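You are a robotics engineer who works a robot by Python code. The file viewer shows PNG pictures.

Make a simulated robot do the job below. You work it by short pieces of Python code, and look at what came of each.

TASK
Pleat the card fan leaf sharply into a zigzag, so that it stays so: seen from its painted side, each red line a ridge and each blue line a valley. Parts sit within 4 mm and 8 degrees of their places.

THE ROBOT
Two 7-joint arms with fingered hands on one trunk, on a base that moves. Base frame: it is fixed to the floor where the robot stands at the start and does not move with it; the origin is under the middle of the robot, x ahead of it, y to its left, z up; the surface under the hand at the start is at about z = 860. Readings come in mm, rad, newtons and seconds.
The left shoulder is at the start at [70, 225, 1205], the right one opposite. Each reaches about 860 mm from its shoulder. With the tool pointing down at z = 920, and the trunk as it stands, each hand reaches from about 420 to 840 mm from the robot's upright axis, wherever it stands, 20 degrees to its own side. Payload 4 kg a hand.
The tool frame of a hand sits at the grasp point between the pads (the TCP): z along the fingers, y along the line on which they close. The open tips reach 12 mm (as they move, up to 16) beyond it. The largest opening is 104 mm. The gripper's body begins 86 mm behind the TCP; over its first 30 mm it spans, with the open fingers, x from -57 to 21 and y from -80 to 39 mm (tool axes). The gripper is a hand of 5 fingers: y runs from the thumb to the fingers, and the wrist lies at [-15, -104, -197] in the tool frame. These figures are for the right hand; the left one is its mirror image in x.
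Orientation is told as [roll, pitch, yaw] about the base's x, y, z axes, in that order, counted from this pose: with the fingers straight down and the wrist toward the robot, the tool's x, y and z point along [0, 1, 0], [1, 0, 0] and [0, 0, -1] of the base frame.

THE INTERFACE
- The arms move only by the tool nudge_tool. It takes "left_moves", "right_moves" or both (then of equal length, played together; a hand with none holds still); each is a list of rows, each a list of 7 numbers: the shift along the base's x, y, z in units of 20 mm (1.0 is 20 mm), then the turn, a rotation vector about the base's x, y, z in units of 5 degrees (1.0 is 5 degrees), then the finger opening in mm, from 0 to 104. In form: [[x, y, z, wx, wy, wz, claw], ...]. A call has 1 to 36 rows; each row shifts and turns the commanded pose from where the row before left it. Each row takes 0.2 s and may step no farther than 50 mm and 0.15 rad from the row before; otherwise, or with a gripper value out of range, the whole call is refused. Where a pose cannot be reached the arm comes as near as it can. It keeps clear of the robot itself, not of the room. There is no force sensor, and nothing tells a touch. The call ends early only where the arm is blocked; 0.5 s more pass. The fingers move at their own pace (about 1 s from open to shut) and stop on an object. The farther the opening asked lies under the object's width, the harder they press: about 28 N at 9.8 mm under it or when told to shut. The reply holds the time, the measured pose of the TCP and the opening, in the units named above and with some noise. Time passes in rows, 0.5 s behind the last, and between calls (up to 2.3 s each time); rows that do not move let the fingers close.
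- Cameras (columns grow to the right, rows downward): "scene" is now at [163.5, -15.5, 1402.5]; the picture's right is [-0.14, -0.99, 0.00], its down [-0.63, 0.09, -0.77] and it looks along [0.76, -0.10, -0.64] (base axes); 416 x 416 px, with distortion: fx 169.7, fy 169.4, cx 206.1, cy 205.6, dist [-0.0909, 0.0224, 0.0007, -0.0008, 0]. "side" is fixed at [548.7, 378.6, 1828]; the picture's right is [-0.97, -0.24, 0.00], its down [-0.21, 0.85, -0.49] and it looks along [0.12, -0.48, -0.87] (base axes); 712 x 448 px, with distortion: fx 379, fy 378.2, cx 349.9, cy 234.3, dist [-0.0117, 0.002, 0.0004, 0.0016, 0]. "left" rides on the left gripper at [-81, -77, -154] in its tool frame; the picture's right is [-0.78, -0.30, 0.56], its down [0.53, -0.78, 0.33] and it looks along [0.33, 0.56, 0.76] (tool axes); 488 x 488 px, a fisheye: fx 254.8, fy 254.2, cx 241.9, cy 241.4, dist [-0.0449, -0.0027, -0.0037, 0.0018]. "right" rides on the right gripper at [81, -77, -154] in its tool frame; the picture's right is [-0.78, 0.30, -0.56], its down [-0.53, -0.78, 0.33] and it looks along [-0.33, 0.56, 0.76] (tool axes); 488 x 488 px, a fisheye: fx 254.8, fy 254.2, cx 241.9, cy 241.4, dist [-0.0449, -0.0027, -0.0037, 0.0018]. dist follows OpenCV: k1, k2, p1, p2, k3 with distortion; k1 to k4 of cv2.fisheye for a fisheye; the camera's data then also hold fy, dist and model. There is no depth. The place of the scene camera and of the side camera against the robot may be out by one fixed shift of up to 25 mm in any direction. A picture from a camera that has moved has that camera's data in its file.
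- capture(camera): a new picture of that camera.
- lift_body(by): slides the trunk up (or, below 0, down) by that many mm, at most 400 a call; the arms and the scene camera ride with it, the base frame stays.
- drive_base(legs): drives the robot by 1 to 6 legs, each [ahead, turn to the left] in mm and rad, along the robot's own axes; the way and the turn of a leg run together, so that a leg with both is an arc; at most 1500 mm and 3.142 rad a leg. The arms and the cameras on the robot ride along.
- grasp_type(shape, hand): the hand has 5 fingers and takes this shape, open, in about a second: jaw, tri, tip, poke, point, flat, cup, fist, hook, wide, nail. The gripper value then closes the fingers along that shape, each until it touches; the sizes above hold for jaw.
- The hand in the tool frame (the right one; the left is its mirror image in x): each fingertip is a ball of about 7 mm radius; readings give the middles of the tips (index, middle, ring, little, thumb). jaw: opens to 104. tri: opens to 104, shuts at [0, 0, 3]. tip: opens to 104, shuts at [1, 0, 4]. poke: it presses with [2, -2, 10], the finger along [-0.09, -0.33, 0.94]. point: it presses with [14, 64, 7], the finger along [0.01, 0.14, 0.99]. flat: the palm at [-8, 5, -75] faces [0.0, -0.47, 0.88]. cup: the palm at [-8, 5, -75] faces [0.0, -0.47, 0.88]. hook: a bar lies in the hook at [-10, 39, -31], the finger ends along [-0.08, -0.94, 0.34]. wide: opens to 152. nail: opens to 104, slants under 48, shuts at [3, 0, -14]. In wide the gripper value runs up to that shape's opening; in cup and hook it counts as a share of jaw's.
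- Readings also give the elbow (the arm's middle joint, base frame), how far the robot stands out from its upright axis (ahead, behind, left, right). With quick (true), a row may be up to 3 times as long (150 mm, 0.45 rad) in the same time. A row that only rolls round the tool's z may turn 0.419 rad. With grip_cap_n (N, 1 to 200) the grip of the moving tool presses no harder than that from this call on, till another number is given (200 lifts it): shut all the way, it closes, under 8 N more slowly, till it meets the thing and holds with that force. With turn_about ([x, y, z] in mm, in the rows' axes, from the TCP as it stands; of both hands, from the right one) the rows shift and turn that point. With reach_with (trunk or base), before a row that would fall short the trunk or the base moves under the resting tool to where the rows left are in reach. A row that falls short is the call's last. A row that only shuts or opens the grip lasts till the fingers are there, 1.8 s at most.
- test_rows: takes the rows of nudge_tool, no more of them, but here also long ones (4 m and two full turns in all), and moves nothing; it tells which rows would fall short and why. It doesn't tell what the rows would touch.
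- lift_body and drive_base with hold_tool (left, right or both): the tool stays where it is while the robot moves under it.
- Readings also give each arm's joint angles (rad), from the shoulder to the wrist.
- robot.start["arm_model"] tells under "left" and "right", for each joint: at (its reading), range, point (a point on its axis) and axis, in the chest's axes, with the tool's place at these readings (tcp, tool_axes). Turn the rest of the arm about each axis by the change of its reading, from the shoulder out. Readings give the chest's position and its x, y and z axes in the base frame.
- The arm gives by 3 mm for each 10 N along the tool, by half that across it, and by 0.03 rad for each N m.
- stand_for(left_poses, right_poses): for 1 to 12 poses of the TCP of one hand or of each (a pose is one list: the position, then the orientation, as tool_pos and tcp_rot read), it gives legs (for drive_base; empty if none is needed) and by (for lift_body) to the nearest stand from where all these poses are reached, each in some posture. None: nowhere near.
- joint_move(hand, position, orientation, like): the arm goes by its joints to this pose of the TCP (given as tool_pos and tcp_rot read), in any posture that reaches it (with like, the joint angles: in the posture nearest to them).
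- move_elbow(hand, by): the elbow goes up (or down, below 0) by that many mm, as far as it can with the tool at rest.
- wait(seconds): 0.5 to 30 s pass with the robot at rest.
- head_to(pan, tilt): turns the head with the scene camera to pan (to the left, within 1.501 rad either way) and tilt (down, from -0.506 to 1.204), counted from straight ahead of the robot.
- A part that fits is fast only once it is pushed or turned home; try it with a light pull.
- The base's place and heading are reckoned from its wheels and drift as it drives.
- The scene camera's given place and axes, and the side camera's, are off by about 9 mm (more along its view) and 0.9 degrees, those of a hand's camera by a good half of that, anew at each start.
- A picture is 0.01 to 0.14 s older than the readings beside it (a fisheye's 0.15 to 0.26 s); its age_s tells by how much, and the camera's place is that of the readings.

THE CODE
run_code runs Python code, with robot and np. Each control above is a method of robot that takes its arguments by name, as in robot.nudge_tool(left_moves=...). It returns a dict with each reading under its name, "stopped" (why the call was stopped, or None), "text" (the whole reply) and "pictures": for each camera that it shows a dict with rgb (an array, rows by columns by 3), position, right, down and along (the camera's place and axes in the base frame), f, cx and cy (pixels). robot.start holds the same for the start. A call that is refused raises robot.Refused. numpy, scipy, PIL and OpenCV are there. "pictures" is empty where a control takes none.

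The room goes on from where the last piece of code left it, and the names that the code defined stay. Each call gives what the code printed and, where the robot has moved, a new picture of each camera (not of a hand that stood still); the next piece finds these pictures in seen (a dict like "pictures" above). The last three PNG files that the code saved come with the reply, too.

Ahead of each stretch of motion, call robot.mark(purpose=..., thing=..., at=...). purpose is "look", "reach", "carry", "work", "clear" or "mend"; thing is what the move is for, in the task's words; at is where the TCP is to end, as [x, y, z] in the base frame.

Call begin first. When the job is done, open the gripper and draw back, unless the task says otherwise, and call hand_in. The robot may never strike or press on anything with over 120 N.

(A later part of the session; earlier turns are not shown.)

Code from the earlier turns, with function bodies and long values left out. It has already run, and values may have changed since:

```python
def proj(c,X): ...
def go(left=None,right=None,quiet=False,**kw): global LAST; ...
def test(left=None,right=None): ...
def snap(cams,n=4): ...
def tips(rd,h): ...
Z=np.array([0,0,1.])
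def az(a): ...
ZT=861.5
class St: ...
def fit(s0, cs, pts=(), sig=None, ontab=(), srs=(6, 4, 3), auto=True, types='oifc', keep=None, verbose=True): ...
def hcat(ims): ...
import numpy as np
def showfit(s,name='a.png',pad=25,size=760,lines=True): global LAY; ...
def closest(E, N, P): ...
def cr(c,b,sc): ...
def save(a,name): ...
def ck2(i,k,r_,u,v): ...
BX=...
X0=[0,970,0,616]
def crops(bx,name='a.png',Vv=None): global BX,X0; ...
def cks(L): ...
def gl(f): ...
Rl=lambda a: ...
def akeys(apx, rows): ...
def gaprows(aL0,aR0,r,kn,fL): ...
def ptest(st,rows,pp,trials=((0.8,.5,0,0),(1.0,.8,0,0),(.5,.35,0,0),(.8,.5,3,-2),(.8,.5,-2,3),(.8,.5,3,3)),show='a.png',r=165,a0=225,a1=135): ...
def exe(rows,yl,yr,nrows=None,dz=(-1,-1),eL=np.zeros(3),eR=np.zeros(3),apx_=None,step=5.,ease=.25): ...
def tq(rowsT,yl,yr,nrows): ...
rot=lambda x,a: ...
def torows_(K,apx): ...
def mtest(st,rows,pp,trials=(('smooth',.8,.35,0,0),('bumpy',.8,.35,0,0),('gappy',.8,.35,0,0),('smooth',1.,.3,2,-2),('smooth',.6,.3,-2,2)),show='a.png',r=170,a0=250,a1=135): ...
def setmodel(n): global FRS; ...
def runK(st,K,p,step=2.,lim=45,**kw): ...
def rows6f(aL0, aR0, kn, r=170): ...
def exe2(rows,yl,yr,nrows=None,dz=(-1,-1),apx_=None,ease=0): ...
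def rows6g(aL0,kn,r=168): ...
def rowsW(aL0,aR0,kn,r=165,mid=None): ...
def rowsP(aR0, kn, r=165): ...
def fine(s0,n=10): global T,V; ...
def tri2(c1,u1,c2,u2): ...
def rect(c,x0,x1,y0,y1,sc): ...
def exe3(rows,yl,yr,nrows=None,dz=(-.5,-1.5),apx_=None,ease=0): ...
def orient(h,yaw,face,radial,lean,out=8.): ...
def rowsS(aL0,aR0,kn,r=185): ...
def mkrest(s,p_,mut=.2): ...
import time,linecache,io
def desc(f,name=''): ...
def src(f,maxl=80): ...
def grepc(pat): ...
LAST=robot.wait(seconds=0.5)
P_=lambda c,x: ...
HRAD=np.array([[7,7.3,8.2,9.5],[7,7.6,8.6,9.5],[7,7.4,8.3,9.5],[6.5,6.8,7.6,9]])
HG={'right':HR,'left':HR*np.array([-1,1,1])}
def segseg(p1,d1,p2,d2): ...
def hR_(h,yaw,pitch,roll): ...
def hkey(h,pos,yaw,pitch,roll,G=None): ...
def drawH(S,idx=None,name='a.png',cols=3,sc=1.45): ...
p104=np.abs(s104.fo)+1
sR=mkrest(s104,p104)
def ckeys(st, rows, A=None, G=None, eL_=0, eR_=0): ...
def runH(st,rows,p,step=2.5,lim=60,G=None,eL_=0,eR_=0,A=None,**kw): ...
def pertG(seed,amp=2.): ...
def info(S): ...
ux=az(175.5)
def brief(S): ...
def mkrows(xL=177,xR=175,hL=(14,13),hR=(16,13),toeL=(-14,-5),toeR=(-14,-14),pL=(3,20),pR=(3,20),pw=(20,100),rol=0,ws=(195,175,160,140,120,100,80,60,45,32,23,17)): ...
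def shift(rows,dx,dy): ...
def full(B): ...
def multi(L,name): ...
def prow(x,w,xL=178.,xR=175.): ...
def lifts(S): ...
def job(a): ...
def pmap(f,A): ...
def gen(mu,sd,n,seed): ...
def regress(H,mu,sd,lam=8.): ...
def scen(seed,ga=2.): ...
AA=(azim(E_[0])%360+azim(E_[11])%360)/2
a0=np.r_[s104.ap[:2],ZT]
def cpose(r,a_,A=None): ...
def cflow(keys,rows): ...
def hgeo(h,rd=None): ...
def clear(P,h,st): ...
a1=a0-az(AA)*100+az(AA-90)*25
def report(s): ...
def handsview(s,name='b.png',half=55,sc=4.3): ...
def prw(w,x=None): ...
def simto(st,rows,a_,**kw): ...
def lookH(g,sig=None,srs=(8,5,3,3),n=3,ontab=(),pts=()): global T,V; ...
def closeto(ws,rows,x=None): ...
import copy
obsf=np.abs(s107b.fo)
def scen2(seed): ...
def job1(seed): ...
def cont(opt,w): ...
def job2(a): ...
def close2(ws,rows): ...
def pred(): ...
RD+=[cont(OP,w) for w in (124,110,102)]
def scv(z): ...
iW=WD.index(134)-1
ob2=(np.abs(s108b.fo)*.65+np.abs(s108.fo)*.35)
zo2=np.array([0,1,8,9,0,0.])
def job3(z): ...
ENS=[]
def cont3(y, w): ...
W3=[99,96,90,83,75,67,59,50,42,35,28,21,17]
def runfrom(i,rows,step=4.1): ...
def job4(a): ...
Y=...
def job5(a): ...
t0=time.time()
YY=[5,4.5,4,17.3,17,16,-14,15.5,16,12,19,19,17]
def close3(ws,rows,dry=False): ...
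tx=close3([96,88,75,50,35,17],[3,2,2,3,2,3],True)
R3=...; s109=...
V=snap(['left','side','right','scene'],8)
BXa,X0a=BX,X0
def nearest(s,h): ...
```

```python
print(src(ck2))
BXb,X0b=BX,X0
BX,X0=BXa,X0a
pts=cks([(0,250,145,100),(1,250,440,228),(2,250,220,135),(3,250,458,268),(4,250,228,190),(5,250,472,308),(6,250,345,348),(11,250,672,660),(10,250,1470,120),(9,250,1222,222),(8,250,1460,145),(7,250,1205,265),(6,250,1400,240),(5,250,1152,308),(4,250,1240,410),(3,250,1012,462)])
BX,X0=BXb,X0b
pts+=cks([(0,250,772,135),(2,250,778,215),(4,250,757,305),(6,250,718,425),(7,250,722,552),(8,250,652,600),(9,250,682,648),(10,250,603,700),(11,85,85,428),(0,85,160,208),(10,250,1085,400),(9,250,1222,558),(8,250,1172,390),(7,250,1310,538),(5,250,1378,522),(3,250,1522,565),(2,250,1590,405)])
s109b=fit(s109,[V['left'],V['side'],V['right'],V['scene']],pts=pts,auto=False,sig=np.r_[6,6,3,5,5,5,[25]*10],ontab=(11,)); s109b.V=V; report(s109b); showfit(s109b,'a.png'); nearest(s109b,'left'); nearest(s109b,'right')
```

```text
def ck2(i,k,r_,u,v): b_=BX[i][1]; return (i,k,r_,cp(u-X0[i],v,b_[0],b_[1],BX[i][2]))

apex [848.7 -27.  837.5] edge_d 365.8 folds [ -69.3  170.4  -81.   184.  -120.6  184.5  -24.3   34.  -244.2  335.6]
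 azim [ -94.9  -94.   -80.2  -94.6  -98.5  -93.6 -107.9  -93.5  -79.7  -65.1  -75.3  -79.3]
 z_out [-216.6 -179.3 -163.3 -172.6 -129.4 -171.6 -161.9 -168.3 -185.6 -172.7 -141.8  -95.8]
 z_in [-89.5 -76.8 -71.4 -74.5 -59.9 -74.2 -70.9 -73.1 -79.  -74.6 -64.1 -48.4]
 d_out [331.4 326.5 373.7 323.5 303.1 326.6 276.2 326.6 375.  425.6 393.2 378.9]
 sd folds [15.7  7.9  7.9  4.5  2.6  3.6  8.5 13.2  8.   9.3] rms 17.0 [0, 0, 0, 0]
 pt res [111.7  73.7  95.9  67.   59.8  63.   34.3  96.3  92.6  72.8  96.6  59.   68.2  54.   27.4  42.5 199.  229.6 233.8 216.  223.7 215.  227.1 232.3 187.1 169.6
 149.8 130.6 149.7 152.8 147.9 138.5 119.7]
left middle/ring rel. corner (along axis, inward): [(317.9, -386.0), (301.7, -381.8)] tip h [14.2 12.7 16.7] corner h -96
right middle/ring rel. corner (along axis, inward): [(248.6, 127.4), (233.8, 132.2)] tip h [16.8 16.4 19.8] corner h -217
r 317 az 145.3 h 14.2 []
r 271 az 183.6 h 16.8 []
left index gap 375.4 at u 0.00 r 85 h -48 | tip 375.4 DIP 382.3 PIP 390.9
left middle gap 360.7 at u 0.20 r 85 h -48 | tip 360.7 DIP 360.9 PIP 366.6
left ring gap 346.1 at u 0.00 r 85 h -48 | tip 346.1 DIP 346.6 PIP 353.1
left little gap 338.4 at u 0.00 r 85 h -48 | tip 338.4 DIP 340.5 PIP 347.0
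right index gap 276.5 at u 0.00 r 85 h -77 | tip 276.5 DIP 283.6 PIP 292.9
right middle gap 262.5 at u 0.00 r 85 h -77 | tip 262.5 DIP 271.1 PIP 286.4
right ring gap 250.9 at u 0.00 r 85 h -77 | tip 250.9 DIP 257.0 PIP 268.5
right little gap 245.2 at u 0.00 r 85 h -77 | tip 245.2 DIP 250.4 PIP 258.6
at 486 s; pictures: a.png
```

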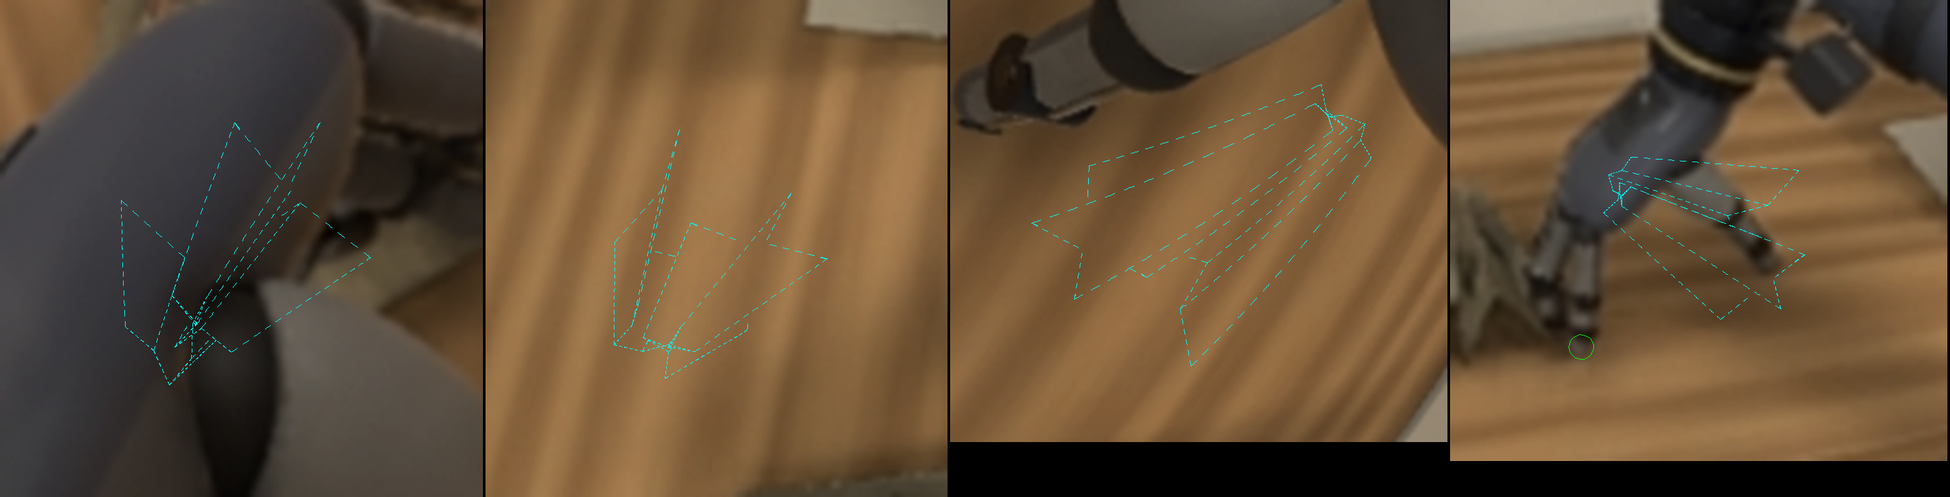

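```python
pts=[(p_[0]+(2 if i>=16 else 0),)+tuple(p_[1:]) for i,p_ in enumerate(pts)]
s109b=fit(s109,[V['left'],V['right'],V['side'],V['scene']],pts=pts,auto=False,sig=np.r_[6,6,3,5,5,5,[25]*10],ontab=(11,)); s109b.V=V; report(s109b); showfit(s109b,'a.png'); nearest(s109b,'left'); nearest(s109b,'right')
```

```text
apex [843.4  42.1 860.4] edge_d 369.8 folds [-146.6  140.5 -157.1  139.3 -132.1  159.9 -133.2  153.2 -153.1  131.7]
 azim [-163.7 -168.  -170.6 -176.  -175.3  176.4  175.4  172.3  165.7  167.   160.4  157.4]
 z_out [42.5 -6.1 44.7 -1.9 50.  12.4 63.8 13.9 57.5  6.  49.4 -1. ]
 z_in [13.7 -2.8 14.5 -1.4 16.3  3.5 21.   4.  18.8  1.3 16.1 -1.1]
 d_out [126.5 120.6 124.1 120.3 125.4 124.9 133.8 129.1 144.3 135.8 152.1 153.7]
 sd folds [2.9 3.3 2.1 1.  1.2 1.1 1.6 1.4 1.5 1.6] rms 2.07 [0, 0, 0, 0]
 pt res [ 9.5  7.2  3.8  0.8  4.5  0.4 25.2  0.5  0.2  0.7  0.4  1.1  1.   1.3  0.7  0.4  0.   2.5  0.4  1.   0.8  0.3  0.5  1.   0.7  1.5  0.1  0.1  0.7  0.3  1.3
  0.3  0.4]
left middle/ring rel. corner (along axis, inward): [(8.1, -7.6), (-8.2, -3.4)] tip h [14.2 12.7 16.7] corner h -1
right middle/ring rel. corner (along axis, inward): [(14.0, -0.6), (-5.4, -2.2)] tip h [16.8 16.4 19.8] corner h 43
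r 277 az 156.5 h 14.2 ['P11 n=7.9 s0=44.0 s1=13.8']
r 277 az 198.2 h 16.8 []
left index gap 21.8 at u 0.00 r 249 h 10 | tip 21.8 DIP 28.8 PIP 38.2
left middle gap 7.2 at u 0.80 r 249 h 21 | tip 7.6 DIP 7.2 PIP 12.0
left ring gap 2.9 at u 0.00 r 244 h 14 | tip 2.9 DIP 3.0 PIP 12.8
left little gap 10.9 at u 0.00 r 231 h 32 | tip 10.9 DIP 14.9 PIP 29.3
right index gap 26.4 at u 0.00 r 249 h 22 | tip 26.4 DIP 27.6 PIP 31.1
right middle gap 5.2 at u 1.25 r 249 h 36 | tip 15.2 DIP 6.1 PIP 14.5
right ring gap -3.7 at u 1.30 r 246 h 42 | tip 10.6 DIP 0.1 PIP 11.5
right little gap 3.0 at u 0.15 r 230 h 39 | tip 3.2 DIP 8.0 PIP 27.7
at 486 s; pictures: a.png
```

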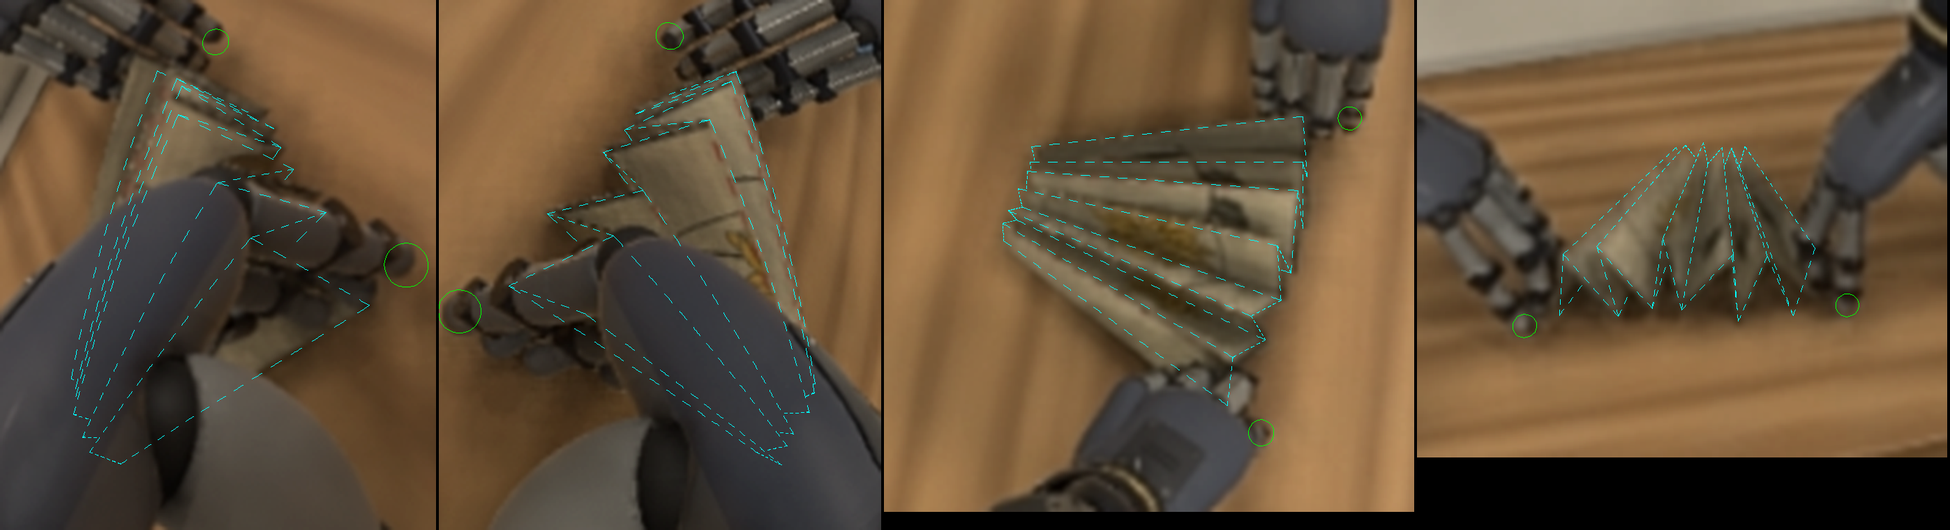

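```python
pt2=[p_ for i,p_ in enumerate(pts) if i>=7 or i==0]
CS=[V['left'],V['right'],V['side'],V['scene']]
s109c=fit(s109,CS,pts=pt2,auto=False,sig=np.r_[6,6,3,5,5,5,[25]*10],ontab=(1,11))
E=s109c.M()[1]
print([(k,np.round((np.ravel(proj(V['left'],s109c.ap+250*E[k]))[:2]-np.array([105,135])+.5)*6.2).astype(int).tolist()) for k in range(12)])
s109d=fit(s109c,CS,pts=pt2,sig=np.r_[4,4,2,3,3,3,[6]*10],srs=(2,2),ontab=(1,11)); s109d.V=V; report(s109d); showfit(s109d,'a.png'); nearest(s109d,'left'); nearest(s109d,'right')
```

```text
apex [842.5  41.2 861. ] edge_d 368.7 folds [-150.   118.5 -156.4  138.8 -133.   161.6 -130.4  151.7 -151.6  124.8]
 azim [-164.4 -163.9 -170.4 -176.1 -175.2  176.3  175.7  172.5  165.5  167.   160.   156.1]
 z_out [52.5  0.6 44.4 -1.6 50.3 13.6 65.1 15.4 57.8  6.4 48.6 -0.6]
 z_in [17.5 -0.1 14.8 -0.9 16.8  4.3 21.8  4.9 19.3  1.9 16.2 -0.5]
 d_out [126.7 121.5 122.9 119.2 124.2 123.9 132.6 127.8 143.4 134.7 151.5 155.6]
 sd folds [2.2 5.1 2.3 1.  1.1 1.  1.5 1.3 1.5 1.7] rms 0.87 [0, 0, 0, 0]
 pt res [1.2 1.2 0.4 0.6 0.5 0.9 1.1 0.7 0.2 0.1 0.5 2.2 0.7 0.1 0.4 0.3 0.7 0.7 0.7 1.7 0.5 0.2 0.8 0.4 1.1 0.3 0.8]
[(0, [172, 112]), (1, [350, 191]), (2, [249, 139]), (3, [468, 252]), (4, [258, 154]), (5, [481, 291]), (6, [244, 211]), (7, [505, 335]), (8, [340, 370]), (9, [585, 436]), (10, [424, 501]), (11, [692, 676])]
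apex [842.   41.  861.1] edge_d 368.2 folds [-150.6  122.  -157.2  138.8 -132.9  161.6 -129.   150.7 -150.6  123.3]
 azim [-164.5 -164.5 -170.5 -176.  -175.1  176.4  175.8  172.6  165.4  166.9  159.7  155.7]
 z_out [52.5  0.5 45.7 -0.5 51.3 14.7 66.2 16.6 58.4  7.  48.5 -0.6]
 z_in [17.6 -0.1 15.3 -0.5 17.2  4.7 22.2  5.4 19.6  2.1 16.2 -0.5]
 d_out [126.2 120.6 122.7 118.7 123.9 123.5 132.3 127.4 143.3 134.4 151.6 155.9]
 sd folds [1.4 1.9 1.3 0.9 1.  0.9 1.4 1.1 1.3 1.4] rms 0.83 [3, 1, 35, 21]
 pt res [1.2 1.2 0.6 0.6 0.7 1.  1.3 0.6 0.3 0.1 0.4 2.  0.9 0.4 0.5 0.2 0.8 0.6 0.7 1.6 0.9 0.1 0.8 0.3 1.2 0.4 0.7]
left middle/ring rel. corner (along axis, inward): [(9.2, -2.0), (-7.1, 2.2)] tip h [14.2 12.7 16.7] corner h -1
right middle/ring rel. corner (along axis, inward): [(13.9, -0.5), (-6.7, -3.8)] tip h [16.8 16.4 19.8] corner h 52
r 276 az 156.2 h 14.2 ['P11 n=2.8 s0=42.8 s1=14.8']
r 275 az 198.0 h 16.8 ['P1 n=-11.9 s0=41.2 s1=16.2']
left index gap 20.1 at u 0.00 r 249 h 11 | tip 20.1 DIP 26.5 PIP 36.2
left middle gap 4.5 at u 0.00 r 249 h 10 | tip 4.5 DIP 5.4 PIP 10.9
left ring gap -1.1 at u 0.00 r 243 h 15 | tip -1.1 DIP 0.3 PIP 12.2
left little gap 8.9 at u 0.00 r 230 h 32 | tip 8.9 DIP 13.9 PIP 29.0
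right index gap 21.4 at u 0.00 r 249 h 14 | tip 21.4 DIP 25.9 PIP 30.0
right middle gap 3.9 at u 1.10 r 249 h 31 | tip 8.8 DIP 3.9 PIP 7.4
right ring gap -2.1 at u 1.65 r 245 h 51 | tip 6.1 DIP 0.0 PIP 2.9
right little gap 4.6 at u 0.85 r 228 h 48 | tip 5.6 DIP 4.7 PIP 20.4
at 486 s; pictures: a.png
```

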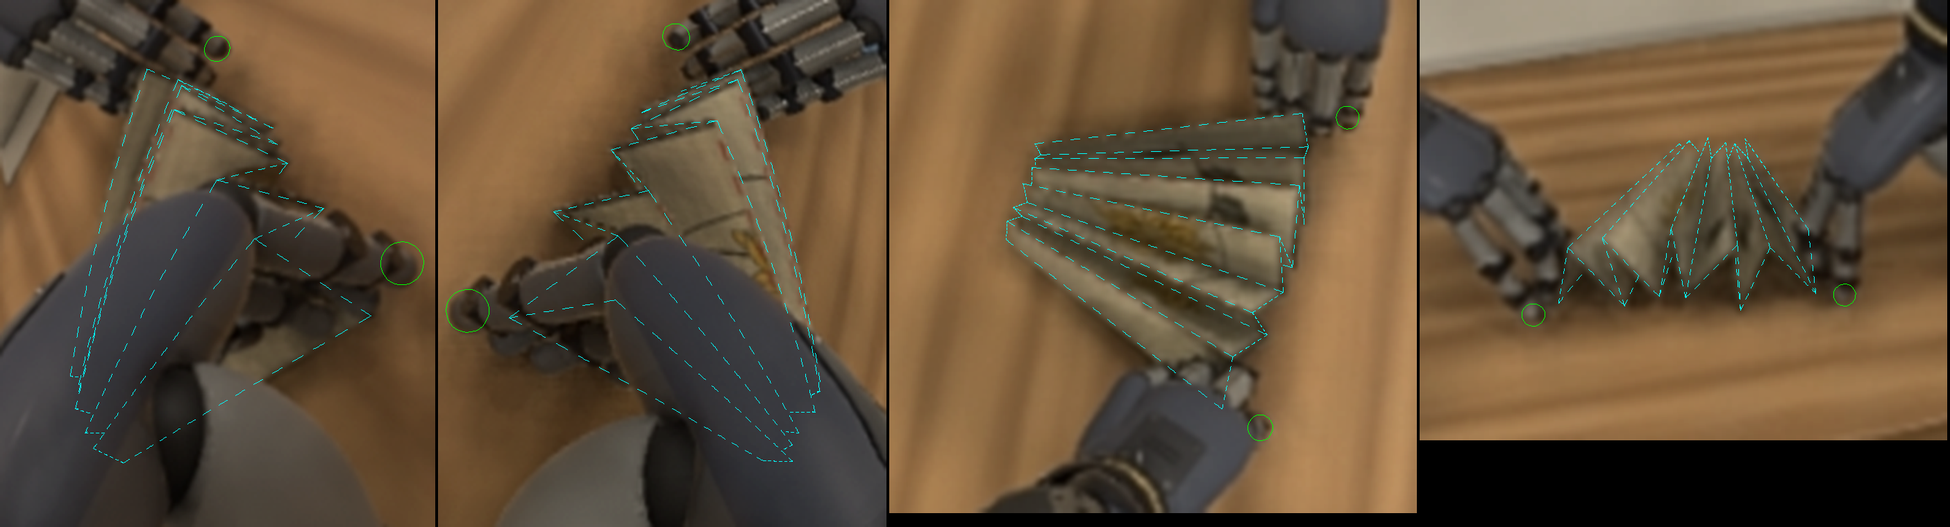

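```python
ob3=np.abs(s109d.fo); zo3=np.array([0,0,14.7,16.6,6.5,0])
PM=np.array([.4,.35,np.log(1.8),.8,.5,-.5,0, 0.5,0,1,0, 0,0,0,0, 0,0, 0]); PS=np.array([.14,.2,.6,1.5,1.5,1.5,1.5, 1.6,2.2,1.6,2.2, 1.6,2.2,1.6,2.2, 1.,1., 1.5])
def scv(z):
    v=PM+PS*z; G={h:HG[h].copy() for h in HG}; G['left'][1:3,1:3,1]+=v[7:11].reshape(2,2); G['right'][1:3,1:3,1]+=v[11:15].reshape(2,2); G['left'][1:3,0,1]+=v[15:17]
    return dict(muf=max(v[0],.1),mut=max(v[1],.05),k=float(np.exp(v[2])),G=G,eL_=Z*v[3]+ux*v[5]+az(AA-90)*v[17],eR_=Z*v[4]+ux*v[6]+az(AA+90)*v[17])
RH=RD[1:]+R3; i2=len(RD)-2
def job3(z):
    S=runH(sR,RH,p104,step=4.1,A=AA,lim=50,**scv(z))
    if len(S.rec)<len(RH): return 1e3,obsf*0,obsf*0,obsf*0,zo2*0,zo2*0
    f1,f2,f3=[np.abs(np.degrees(S.rec[i][2])) for i in (iW,i2,-1)]; L=lifts(S)*1.25
    return float((((f1-obsf)/4)**2).sum()+(((f2-ob2)/5)**2).sum()+(((L[i2]-zo2)/3)**2).sum()+(((f3-ob3)/5)**2).sum()+(((L[-1]-zo3)/3)**2).sum()+(z*z).sum()),f1,f2,f3,L[i2],L[-1]
t0=time.time(); g_=np.random.default_rng(1); m_=np.zeros(18); s_=np.ones(18); POOL=[]
def cem(n=100):
    global m_,s_,POOL
    Zs=m_+s_*g_.normal(size=(n,18)); r=pmap(job3,list(Zs)); POOL+=[(q[0],z,q) for q,z in zip(r,Zs)]; POOL.sort(key=lambda t:t[0])
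    El=np.array([p_[1] for p_ in POOL[:12]]); m_=El.mean(0); s_=np.maximum(El.std(0),.4); print(round(POOL[0][0],1),round(POOL[11][0],1),round(time.time()-t0))
def showpool(n=8):
    print(np.round(PM+PS*m_,2)); print(np.round(ob3),np.round(zo3))
    for p_ in POOL[:n]: kw=scv(p_[1]); print(round(p_[0],1),np.round(p_[2][3]).astype(int),np.round(p_[2][4]).astype(int),np.round(p_[2][5]).astype(int),'k %.1f muf %.2f mut %.2f'%(kw['k'],kw['muf'],kw['mut']))
cem(140); cem(); showpool()
```

```text
150.4 208.7 176
136.9 163.2 317
[ 0.41  0.11  0.96  1.26  0.83 -1.95  0.19 -0.11 -0.96  3.48 -0.93 -0.8   0.78 -0.03 -0.97 -0.56 -0.27 -0.47]
[151. 122. 157. 139. 133. 162. 129. 151. 151. 123.] [ 0.  0. 15. 17.  6.  0.]
136.9 [165 130 143 140 135 140 137 151 148 126] [1 0 6 6 0 0] [1 0 4 4 0 0] k 1.8 muf 0.36 mut 0.05
140.3 [163 133 141 138 135 137 138 151 147 129] [ 0  0  3  4  0 -1] [ 0 -1  2  2  0 -1] k 3.4 muf 0.39 mut 0.06
143.5 [165 128 144 139 132 142 136 150 149 126] [ 0  0 10  9  0  0] [1 0 5 5 0 0] k 2.4 muf 0.38 mut 0.05
144.9 [164 135 141 140 137 135 141 150 147 136] [ 0  0  7  7  0 -1] [0 0 1 1 0 0] k 1.8 muf 0.42 mut 0.14
147.0 [159 136 142 137 138 136 138 153 146 126] [ 1  0  4  5 -1 -1] [ 1 -1  0  2 -1  0] k 3.4 muf 0.37 mut 0.05
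150.4 [163 130 143 138 133 139 136 149 148 128] [ 0 -1  7  7 -1 -1] [ 0 -1  3  3 -1  0] k 5.4 muf 0.48 mut 0.14
152.4 [165 131 143 139 134 139 138 150 148 130] [ 0  0  7  6  0 -1] [0 0 3 3 0 0] k 2.6 muf 0.45 mut 0.11
157.0 [165 131 142 139 134 139 137 150 147 126] [0 0 6 6 0 0] [0 0 3 4 0 0] k 2.0 muf 0.42 mut 0.15
at 486 s; pictures: none, as the robot has not moved
```

```python
t0=time.time(); cem(); cem(); showpool()
```

```text
94.9 129.3 112
90.3 104.6 219
[ 0.39  0.04  0.82  1.74  0.67 -1.61  0.44 -0.44 -0.79  5.19 -1.08 -0.31  0.36 -0.29 -1.62 -0.26 -0.61 -0.76]
[151. 122. 157. 139. 133. 162. 129. 151. 151. 123.] [ 0.  0. 15. 17.  6.  0.]
90.3 [161 130 147 140 133 145 136 151 151 122] [ 0  0 11 10  0  0] [0 0 6 6 0 0] k 2.5 muf 0.42 mut 0.05
93.3 [163 130 148 140 133 145 136 152 151 120] [1 0 8 8 0 0] [2 0 6 6 0 0] k 1.6 muf 0.33 mut 0.05
94.9 [163 129 147 141 133 145 136 151 152 124] [0 0 8 7 0 0] [1 0 6 6 0 0] k 2.6 muf 0.41 mut 0.05
96.9 [161 132 146 140 135 143 138 152 150 126] [0 0 9 9 0 0] [0 0 4 4 0 0] k 3.0 muf 0.43 mut 0.05
97.1 [162 130 146 139 133 143 135 151 149 120] [1 0 8 8 0 0] [1 0 5 5 0 0] k 2.0 muf 0.37 mut 0.10
99.2 [161 132 147 140 134 144 137 152 150 122] [ 1  0 10  9  0  0] [1 0 5 5 0 0] k 2.9 muf 0.40 mut 0.05
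101.3 [164 128 145 139 132 142 135 151 149 120] [1 0 9 9 0 0] [1 0 5 5 0 0] k 1.8 muf 0.32 mut 0.05
101.6 [162 131 147 140 134 143 137 152 150 122] [2 0 6 6 0 0] [2 0 5 5 0 0] k 2.2 muf 0.36 mut 0.05
at 486 s; pictures: none, as the robot has not moved
```

```python
sh=a1-a0; sO=St(s109d.ap-sh,s109d.R,s109d.fo,s109d.kref); p109=p104.copy(); p109[5]=93.5
PM4=np.array([.4,.35,np.log(2.2),.5,.5,0,0, 0,0,0,0, 0,0,0,0, 0,0, 0,0]); PS4=np.array([.14,.2,.7,1.2,1.2,1.5,1.5, 1.6,2.2,1.8,2.2, 1.6,2.2,1.6,2.2, 1.,1., 1.5,1.5])
def scv4(z):
    v=PM4+PS4*z; G={h:HG[h].copy() for h in HG}; G['left'][1:3,1:3,1]+=v[7:11].reshape(2,2); G['right'][1:3,1:3,1]+=v[11:15].reshape(2,2); G['left'][1:3,0,1]+=v[15:17]
    return dict(muf=max(v[0],.1),mut=max(v[1],.05),k=float(np.exp(v[2])),G=G,eL_=Z*v[3]+ux*v[5]+az(AA-90)*v[17],eR_=Z*v[4]+ux*v[6]+az(AA+90)*v[18])
r88=cont3(YY,88)
def start4(z):
    kw=scv4(z); K,_=ckeys(sR,[r88,cont3(YY,87.6),cont3(YY,87.2)],AA,kw['G'],kw['eL_'],kw['eR_']); S=SimH(sO,K[0],p=p109.copy(),muf=kw['muf'],mut=kw['mut'],k=kw['k']); S.A=AA
    for k_ in (K[0],K[0],K[0],K[0],K[1],K[1],K[2],K[2]): S.run([k_],4)
    return S,kw
def job6(z):
    S,kw=start4(z); f3=np.abs(np.degrees(S.th)); L=lifts(S)[-1]*1.25
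    return float((((f3-ob3)/4)**2).sum()+(((L-zo3)/2.5)**2).sum()+(z*z).sum()),f3,L
t0=time.time(); g_=np.random.default_rng(2); m4=np.zeros(19); s4=np.ones(19); P4=[]
for it in range(4):
    Zs=m4+s4*g_.normal(size=(220,19)); r=pmap(job6,list(Zs)); P4+=[(q[0],z,q) for q,z in zip(r,Zs)]; P4.sort(key=lambda t:t[0])
    El=np.array([p_[1] for p_ in P4[:25]]); m4=El.mean(0); s4=np.maximum(El.std(0),.5); print(round(P4[0][0],1),round(P4[24][0],1),round(time.time()-t0))
print(np.round(PM4+PS4*m4,2)); print(np.round(ob3),np.round(zo3))
for p_ in P4[:14]: kw=scv4(p_[1]); print(round(p_[0],1),np.round(p_[2][1]).astype(int),np.round(p_[2][2]).astype(int),'k %.1f muf %.2f mut %.2f'%(kw['k'],kw['muf'],kw['mut']))
```

```text
38.6 2096.4 98
38.6 192.0 206
38.6 87.2 277
38.6 65.2 367
[ 0.32  0.45  0.09  1.35  0.55 -0.24  0.04 -0.05 -0.19  3.36 -0.17 -0.21 -0.21  0.91 -0.13 -0.51 -1.   -0.49  0.46]
[151. 122. 157. 139. 133. 162. 129. 151. 151. 123.] [ 0.  0. 15. 17.  6.  0.]
38.6 [157 120 153 139 126 160 131 145 161 126] [ 0  0 14 13  0  0] k 1.3 muf 0.42 mut 0.46
45.3 [156 119 151 142 129 157 134 148 158 121] [ 0  0 11 10  0  0] k 0.7 muf 0.33 mut 0.48
50.8 [159 120 153 137 125 158 130 145 159 121] [ 2  0 14 13  0  0] k 1.5 muf 0.21 mut 0.31
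53.7 [156 121 150 143 131 155 136 149 158 128] [0 0 9 9 0 0] k 1.2 muf 0.60 mut 0.53
54.2 [158 123 152 142 130 157 134 149 158 122] [ 0  0 11 10  0  0] k 0.8 muf 0.19 mut 0.56
55.2 [158 120 149 141 130 153 135 147 157 130] [ 1  0 10  9  0  0] k 1.4 muf 0.34 mut 0.49
55.3 [155 126 151 141 131 154 135 150 156 124] [1 0 9 8 0 0] k 1.7 muf 0.34 mut 0.37
56.1 [157 114 151 143 128 158 133 147 160 126] [ 0  0 12 11  0  0] k 0.7 muf 0.33 mut 0.90
56.1 [155 125 151 143 132 155 137 150 158 126] [0 0 9 8 0 0] k 1.3 muf 0.38 mut 0.56
56.1 [159 118 148 140 127 152 133 146 156 126] [ 0  0 11 10  0  0] k 1.4 muf 0.17 mut 0.34
56.8 [157 123 151 144 132 155 137 151 157 124] [0 0 9 8 0 0] k 0.9 muf 0.22 mut 0.56
58.2 [156 125 150 141 131 152 136 150 155 124] [0 0 9 8 0 0] k 1.2 muf 0.36 mut 0.29
58.6 [160 122 148 142 131 152 136 150 155 124] [0 0 9 8 0 0] k 0.8 muf 0.33 mut 0.27
60.4 [158 128 150 141 132 153 136 150 156 125] [1 0 8 8 0 0] k 1.7 muf 0.34 mut 0.21
at 486 s; pictures: none, as the robot has not moved
```

```python
EN4=[]
for p_ in P4[:16]:
    S,kw=start4(p_[1]); S.rec=[]; EN4.append((S,kw))
def rowv(w,pL,hL,tL,pR,hR,tR=-12,c=0.):
    return (w-4*w/172+c,178,hL,tL,pL,0,w+8*w/172-c,175,hR,tR,pR,0)
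print(np.round(r88,1))
def run4(i,rows,km=1.,nk=0,step=3.1,lim=48,dmu=(0,0)):
    S,kw=EN4[i]; S=copy.copy(S); S.rec=[]; S.p=S.p.copy(); K,_=ckeys(sR,rows,AA,kw['G'],kw['eL_'],kw['eR_'])
    for j,k_ in enumerate(K):
        if j==nk: S.k*=km; S.muf+=dmu[0]; S.mut=max(.08,S.mut+dmu[1])
        S.run([k_],step)
        if lifts(S)[-1].max()>lim: break
    return S
def tail(hR,pL=(5,4.5,4),pR=(15.5,16,12),hL=17,ws=(88,80,72,64,56,48,41,35,28,21,17)):
    I=np.interp
    return [rowv(w,I(w,[17,50,75,96],[3,pL[2],pL[1],pL[0]]),I(w,[17,50],[15,hL]),-14,I(w,[17,40,70,96],[5,pR[2],pR[1],pR[0]]),I(w,[17,45,88],[16,hR[1],hR[0]]),I(w,[20,90],[-14,-12])) for w in ws]
STR={'go on':([],tail((19,18))),
 'raise8':([rowv(88,5,17,-14,15.5,27)],tail((27,23))),
 'raise15':([rowv(88,5,17,-14,15.5,27),rowv(88,5,17,-14,15.5,34)],tail((34,27))),
 'open95 raise12':([rowv(92,5,17,-14,15.5,22),rowv(96,5,17,-14,15.5,31)],tail((31,26))),
 'open105':([rowv(96,5,17,-14,15.5,19),rowv(105,5,17,-14,15.5,19)],[rowv(96,5,17,-14,15.5,19)]+tail((19,18))),
 'open105 raise12':([rowv(96,5,17,-14,15.5,22),rowv(105,5,17,-14,15.5,27)],[rowv(96,5,17,-14,15.5,31)]+tail((31,26)))}
def job7(a):
    nm,i,km=a; p1,p2=STR[nm]; S=run4(i,p1+p2,km,len(p1)); L=lifts(S)
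    return (int(L[len(p1):,1:5].max()) if len(S.rec)==len(p1+p2) else 99),int(S.p.min()),np.round(L[max(len(p1)-1,0)] if len(L)>=len(p1) else L[-1]).astype(int)
t0=time.time()
for nm in STR:
    for km in (1,3):
        r=pmap(job7,[(nm,i,km) for i in range(12)]); print(nm,km,[q[0] for q in r],min(q[1] for q in r),r[0][2],r[2][2],round(time.time()-t0))
```

```text
[ 86.  178.   17.2 -14.    4.8   0.   92.1 175.   19.  -12.1  15.7   0. ]
go on 1 [99, 99, 99, 7, 99, 7, 7, 99, 7, 9, 99, 7] 67 [ 0  0 11 10  0  0] [ 2  0 11 11  0  0] 11
go on 3 [99, 99, 99, 99, 8, 99, 5, 99, 6, 99, 4, 6] 60 [ 2 15 71 74 48  2] [ 4 12 63 64 44  2] 23
raise8 1 [2, 3, 1, 2, 2, 2, 1, 4, 2, 2, 2, 1] 104 [7 0 2 3 0 0] [8 0 0 2 0 0] 39
raise8 3 [1, 2, 1, 1, 1, 1, 1, 3, 2, 1, 2, 1] 96 [7 0 2 3 0 0] [8 0 0 2 0 0] 53
raise15 1 [2, 2, 2, 2, 1, 2, 2, 2, 2, 1, 3, 2] 104 [14  0  0  2  0  0] [14  0  0  2  0  0] 66
raise15 3 [2, 2, 2, 2, 2, 2, 3, 2, 3, 1, 3, 3] 93 [14  0  0  2  0  0] [14  0  0  2  0  0] 79
open95 raise12 1 [2, 2, 1, 2, 1, 2, 2, 1, 2, 1, 2, 3] 104 [10  0  0  2  0  0] [11  0  0  1  0  0] 96
open95 raise12 3 [2, 2, 2, 2, 2, 3, 2, 3, 3, 2, 3, 3] 94 [10  0  0  2  0  0] [11  0  0  1  0  0] 115
open105 1 [2, 3, 2, 1, 1, 1, 2, 99, 1, 6, 1, 3] 91 [0 0 8 8 0 0] [1 0 6 5 0 0] 134
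open105 3 [2, 2, 18, 3, 99, 1, 1, 99, 2, 5, 5, 1] 91 [0 0 8 8 0 0] [1 0 6 5 0 0] 151
open105 raise12 1 [2, 2, 2, 2, 1, 2, 2, 99, 3, 1, 2, 3] 75 [6 0 2 3 0 0] [8 0 0 1 0 0] 168
open105 raise12 3 [3, 3, 2, 3, 99, 3, 3, 99, 4, 3, 4, 3] 75 [6 0 2 3 0 0] [8 0 0 1 0 0] 188
at 486 s; pictures: none, as the robot has not moved
```

```python
def mv(rws,rows,purpose='work',thing='gather and press the pleats of the card fan leaf',dry=False):
    PL,PR=cflow([cpose(r,a1) for r in rws],rows)
    if dry: return test(PL,PR)
    robot.mark(purpose=purpose,thing=thing,at=[float(v) for v in PR[-1][0]]); return go(PL,PR)
R4=[rowv(88.5,4.8,17.2,-14,15.7,30)]
mv(R4,[4],'mend','card fan leaf: raise its right end to lay the arched pleats down')
def pred4(i=0):
    S=run4(i,R4); g=S.st(); g=St(g.ap+sh,g.R,g.fo,g.kref); print('sim',np.round(g.fo),np.round(lifts(S)[-1]*1.25)); return g
g=pred4(); V=snap(['left','side','right','scene'],5); T=[tips(LAST,'left')[0],tips(LAST,'right')[0]]
def views():
    crops([('left',(105,135,235,285),6.2),('right',(255,125,395,265),6.6)],'a.png'); global BXa,X0a,BXb,X0b; BXa,X0a=BX,X0
    crops([('side',(295,255,385,345),10.4),('scene',(135,185,205,235),14)],'b.png'); BXb,X0b=BX,X0
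views(); CS=[V['left'],V['right'],V['side'],V['scene']]
s110=fit(g,CS,sig=np.r_[4,4,2,3,3,3,[8]*10],srs=(4,3,2,2),ontab=(11,)); s110.V=V; report(s110); showfit(s110,'c.png')
```

```text
left pos [614.1 206.3 883.3] rpy [   0.     5.  -108.3] grip 97.5 err [-0.2 -0.5 -0.4] [ 0.2 -0.1 -0. ] q [ 1.47  0.54 -1.35  0.94  1.96 -1.61 -1.48]
right pos [592.9 -96.3 908.1] rpy [ 0.2 15.3 98.1] grip 97.0 err [ 0.8 -0.8  3.8] [0.4 0.3 0.4] q [ 1.46  0.4  -1.26  1.19  1.68 -1.56 -0.93]
sim [-150.  125. -147.  137. -143.  142. -141.  156. -148.  127.] [12. -0.  0.  2. -0. -0.]
X0 [np.int64(0), np.int64(810)]
X0 [np.int64(0), np.int64(940)]
apex [840.4  39.1 861.6] edge_d 366.3 folds [-146.7  125.8 -152.8  133.7 -130.5  135.  -132.2  171.2 -158.1  127. ]
 azim [-165.3 -164.1 -171.8 -174.7 -177.5  176.1  172.3  167.   162.4  165.2  158.2  154.7]
 z_out [62.5 11.1 51.1  0.6 51.1  7.1 56.4 10.  58.   7.6 49.9  0.1]
 z_in [21.3  3.8 17.4  0.3 17.4  2.5 19.3  3.5 19.8  2.6 17.   0.1]
 d_out [126.1 119.2 121.6 116.5 122.6 121.5 131.4 132.6 146.2 135.3 152.9 156.4]
 sd folds [2.  3.4 2.9 3.3 3.  3.  2.6 2.2 2.4 2. ] rms 0.79 [8, 4, 29, 19]
left middle/ring rel. corner (along axis, inward): [(9.2, 0.2), (-9.0, 3.1)] tip h [14.1 12.6 16.7] corner h 0
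right middle/ring rel. corner (along axis, inward): [(14.1, -2.6), (-6.9, -5.1)] tip h [28.6 28.1 29.4] corner h 62
r 275 az 155.7 h 14.1 ['P11 n=-0.4 s0=42.7 s1=14.7']
r 274 az 197.6 h 28.6 ['P1 n=-9.5 s0=41.6 s1=15.6']
at 492 s; pictures: scene, right, side, a.png, b.png, c.png
```

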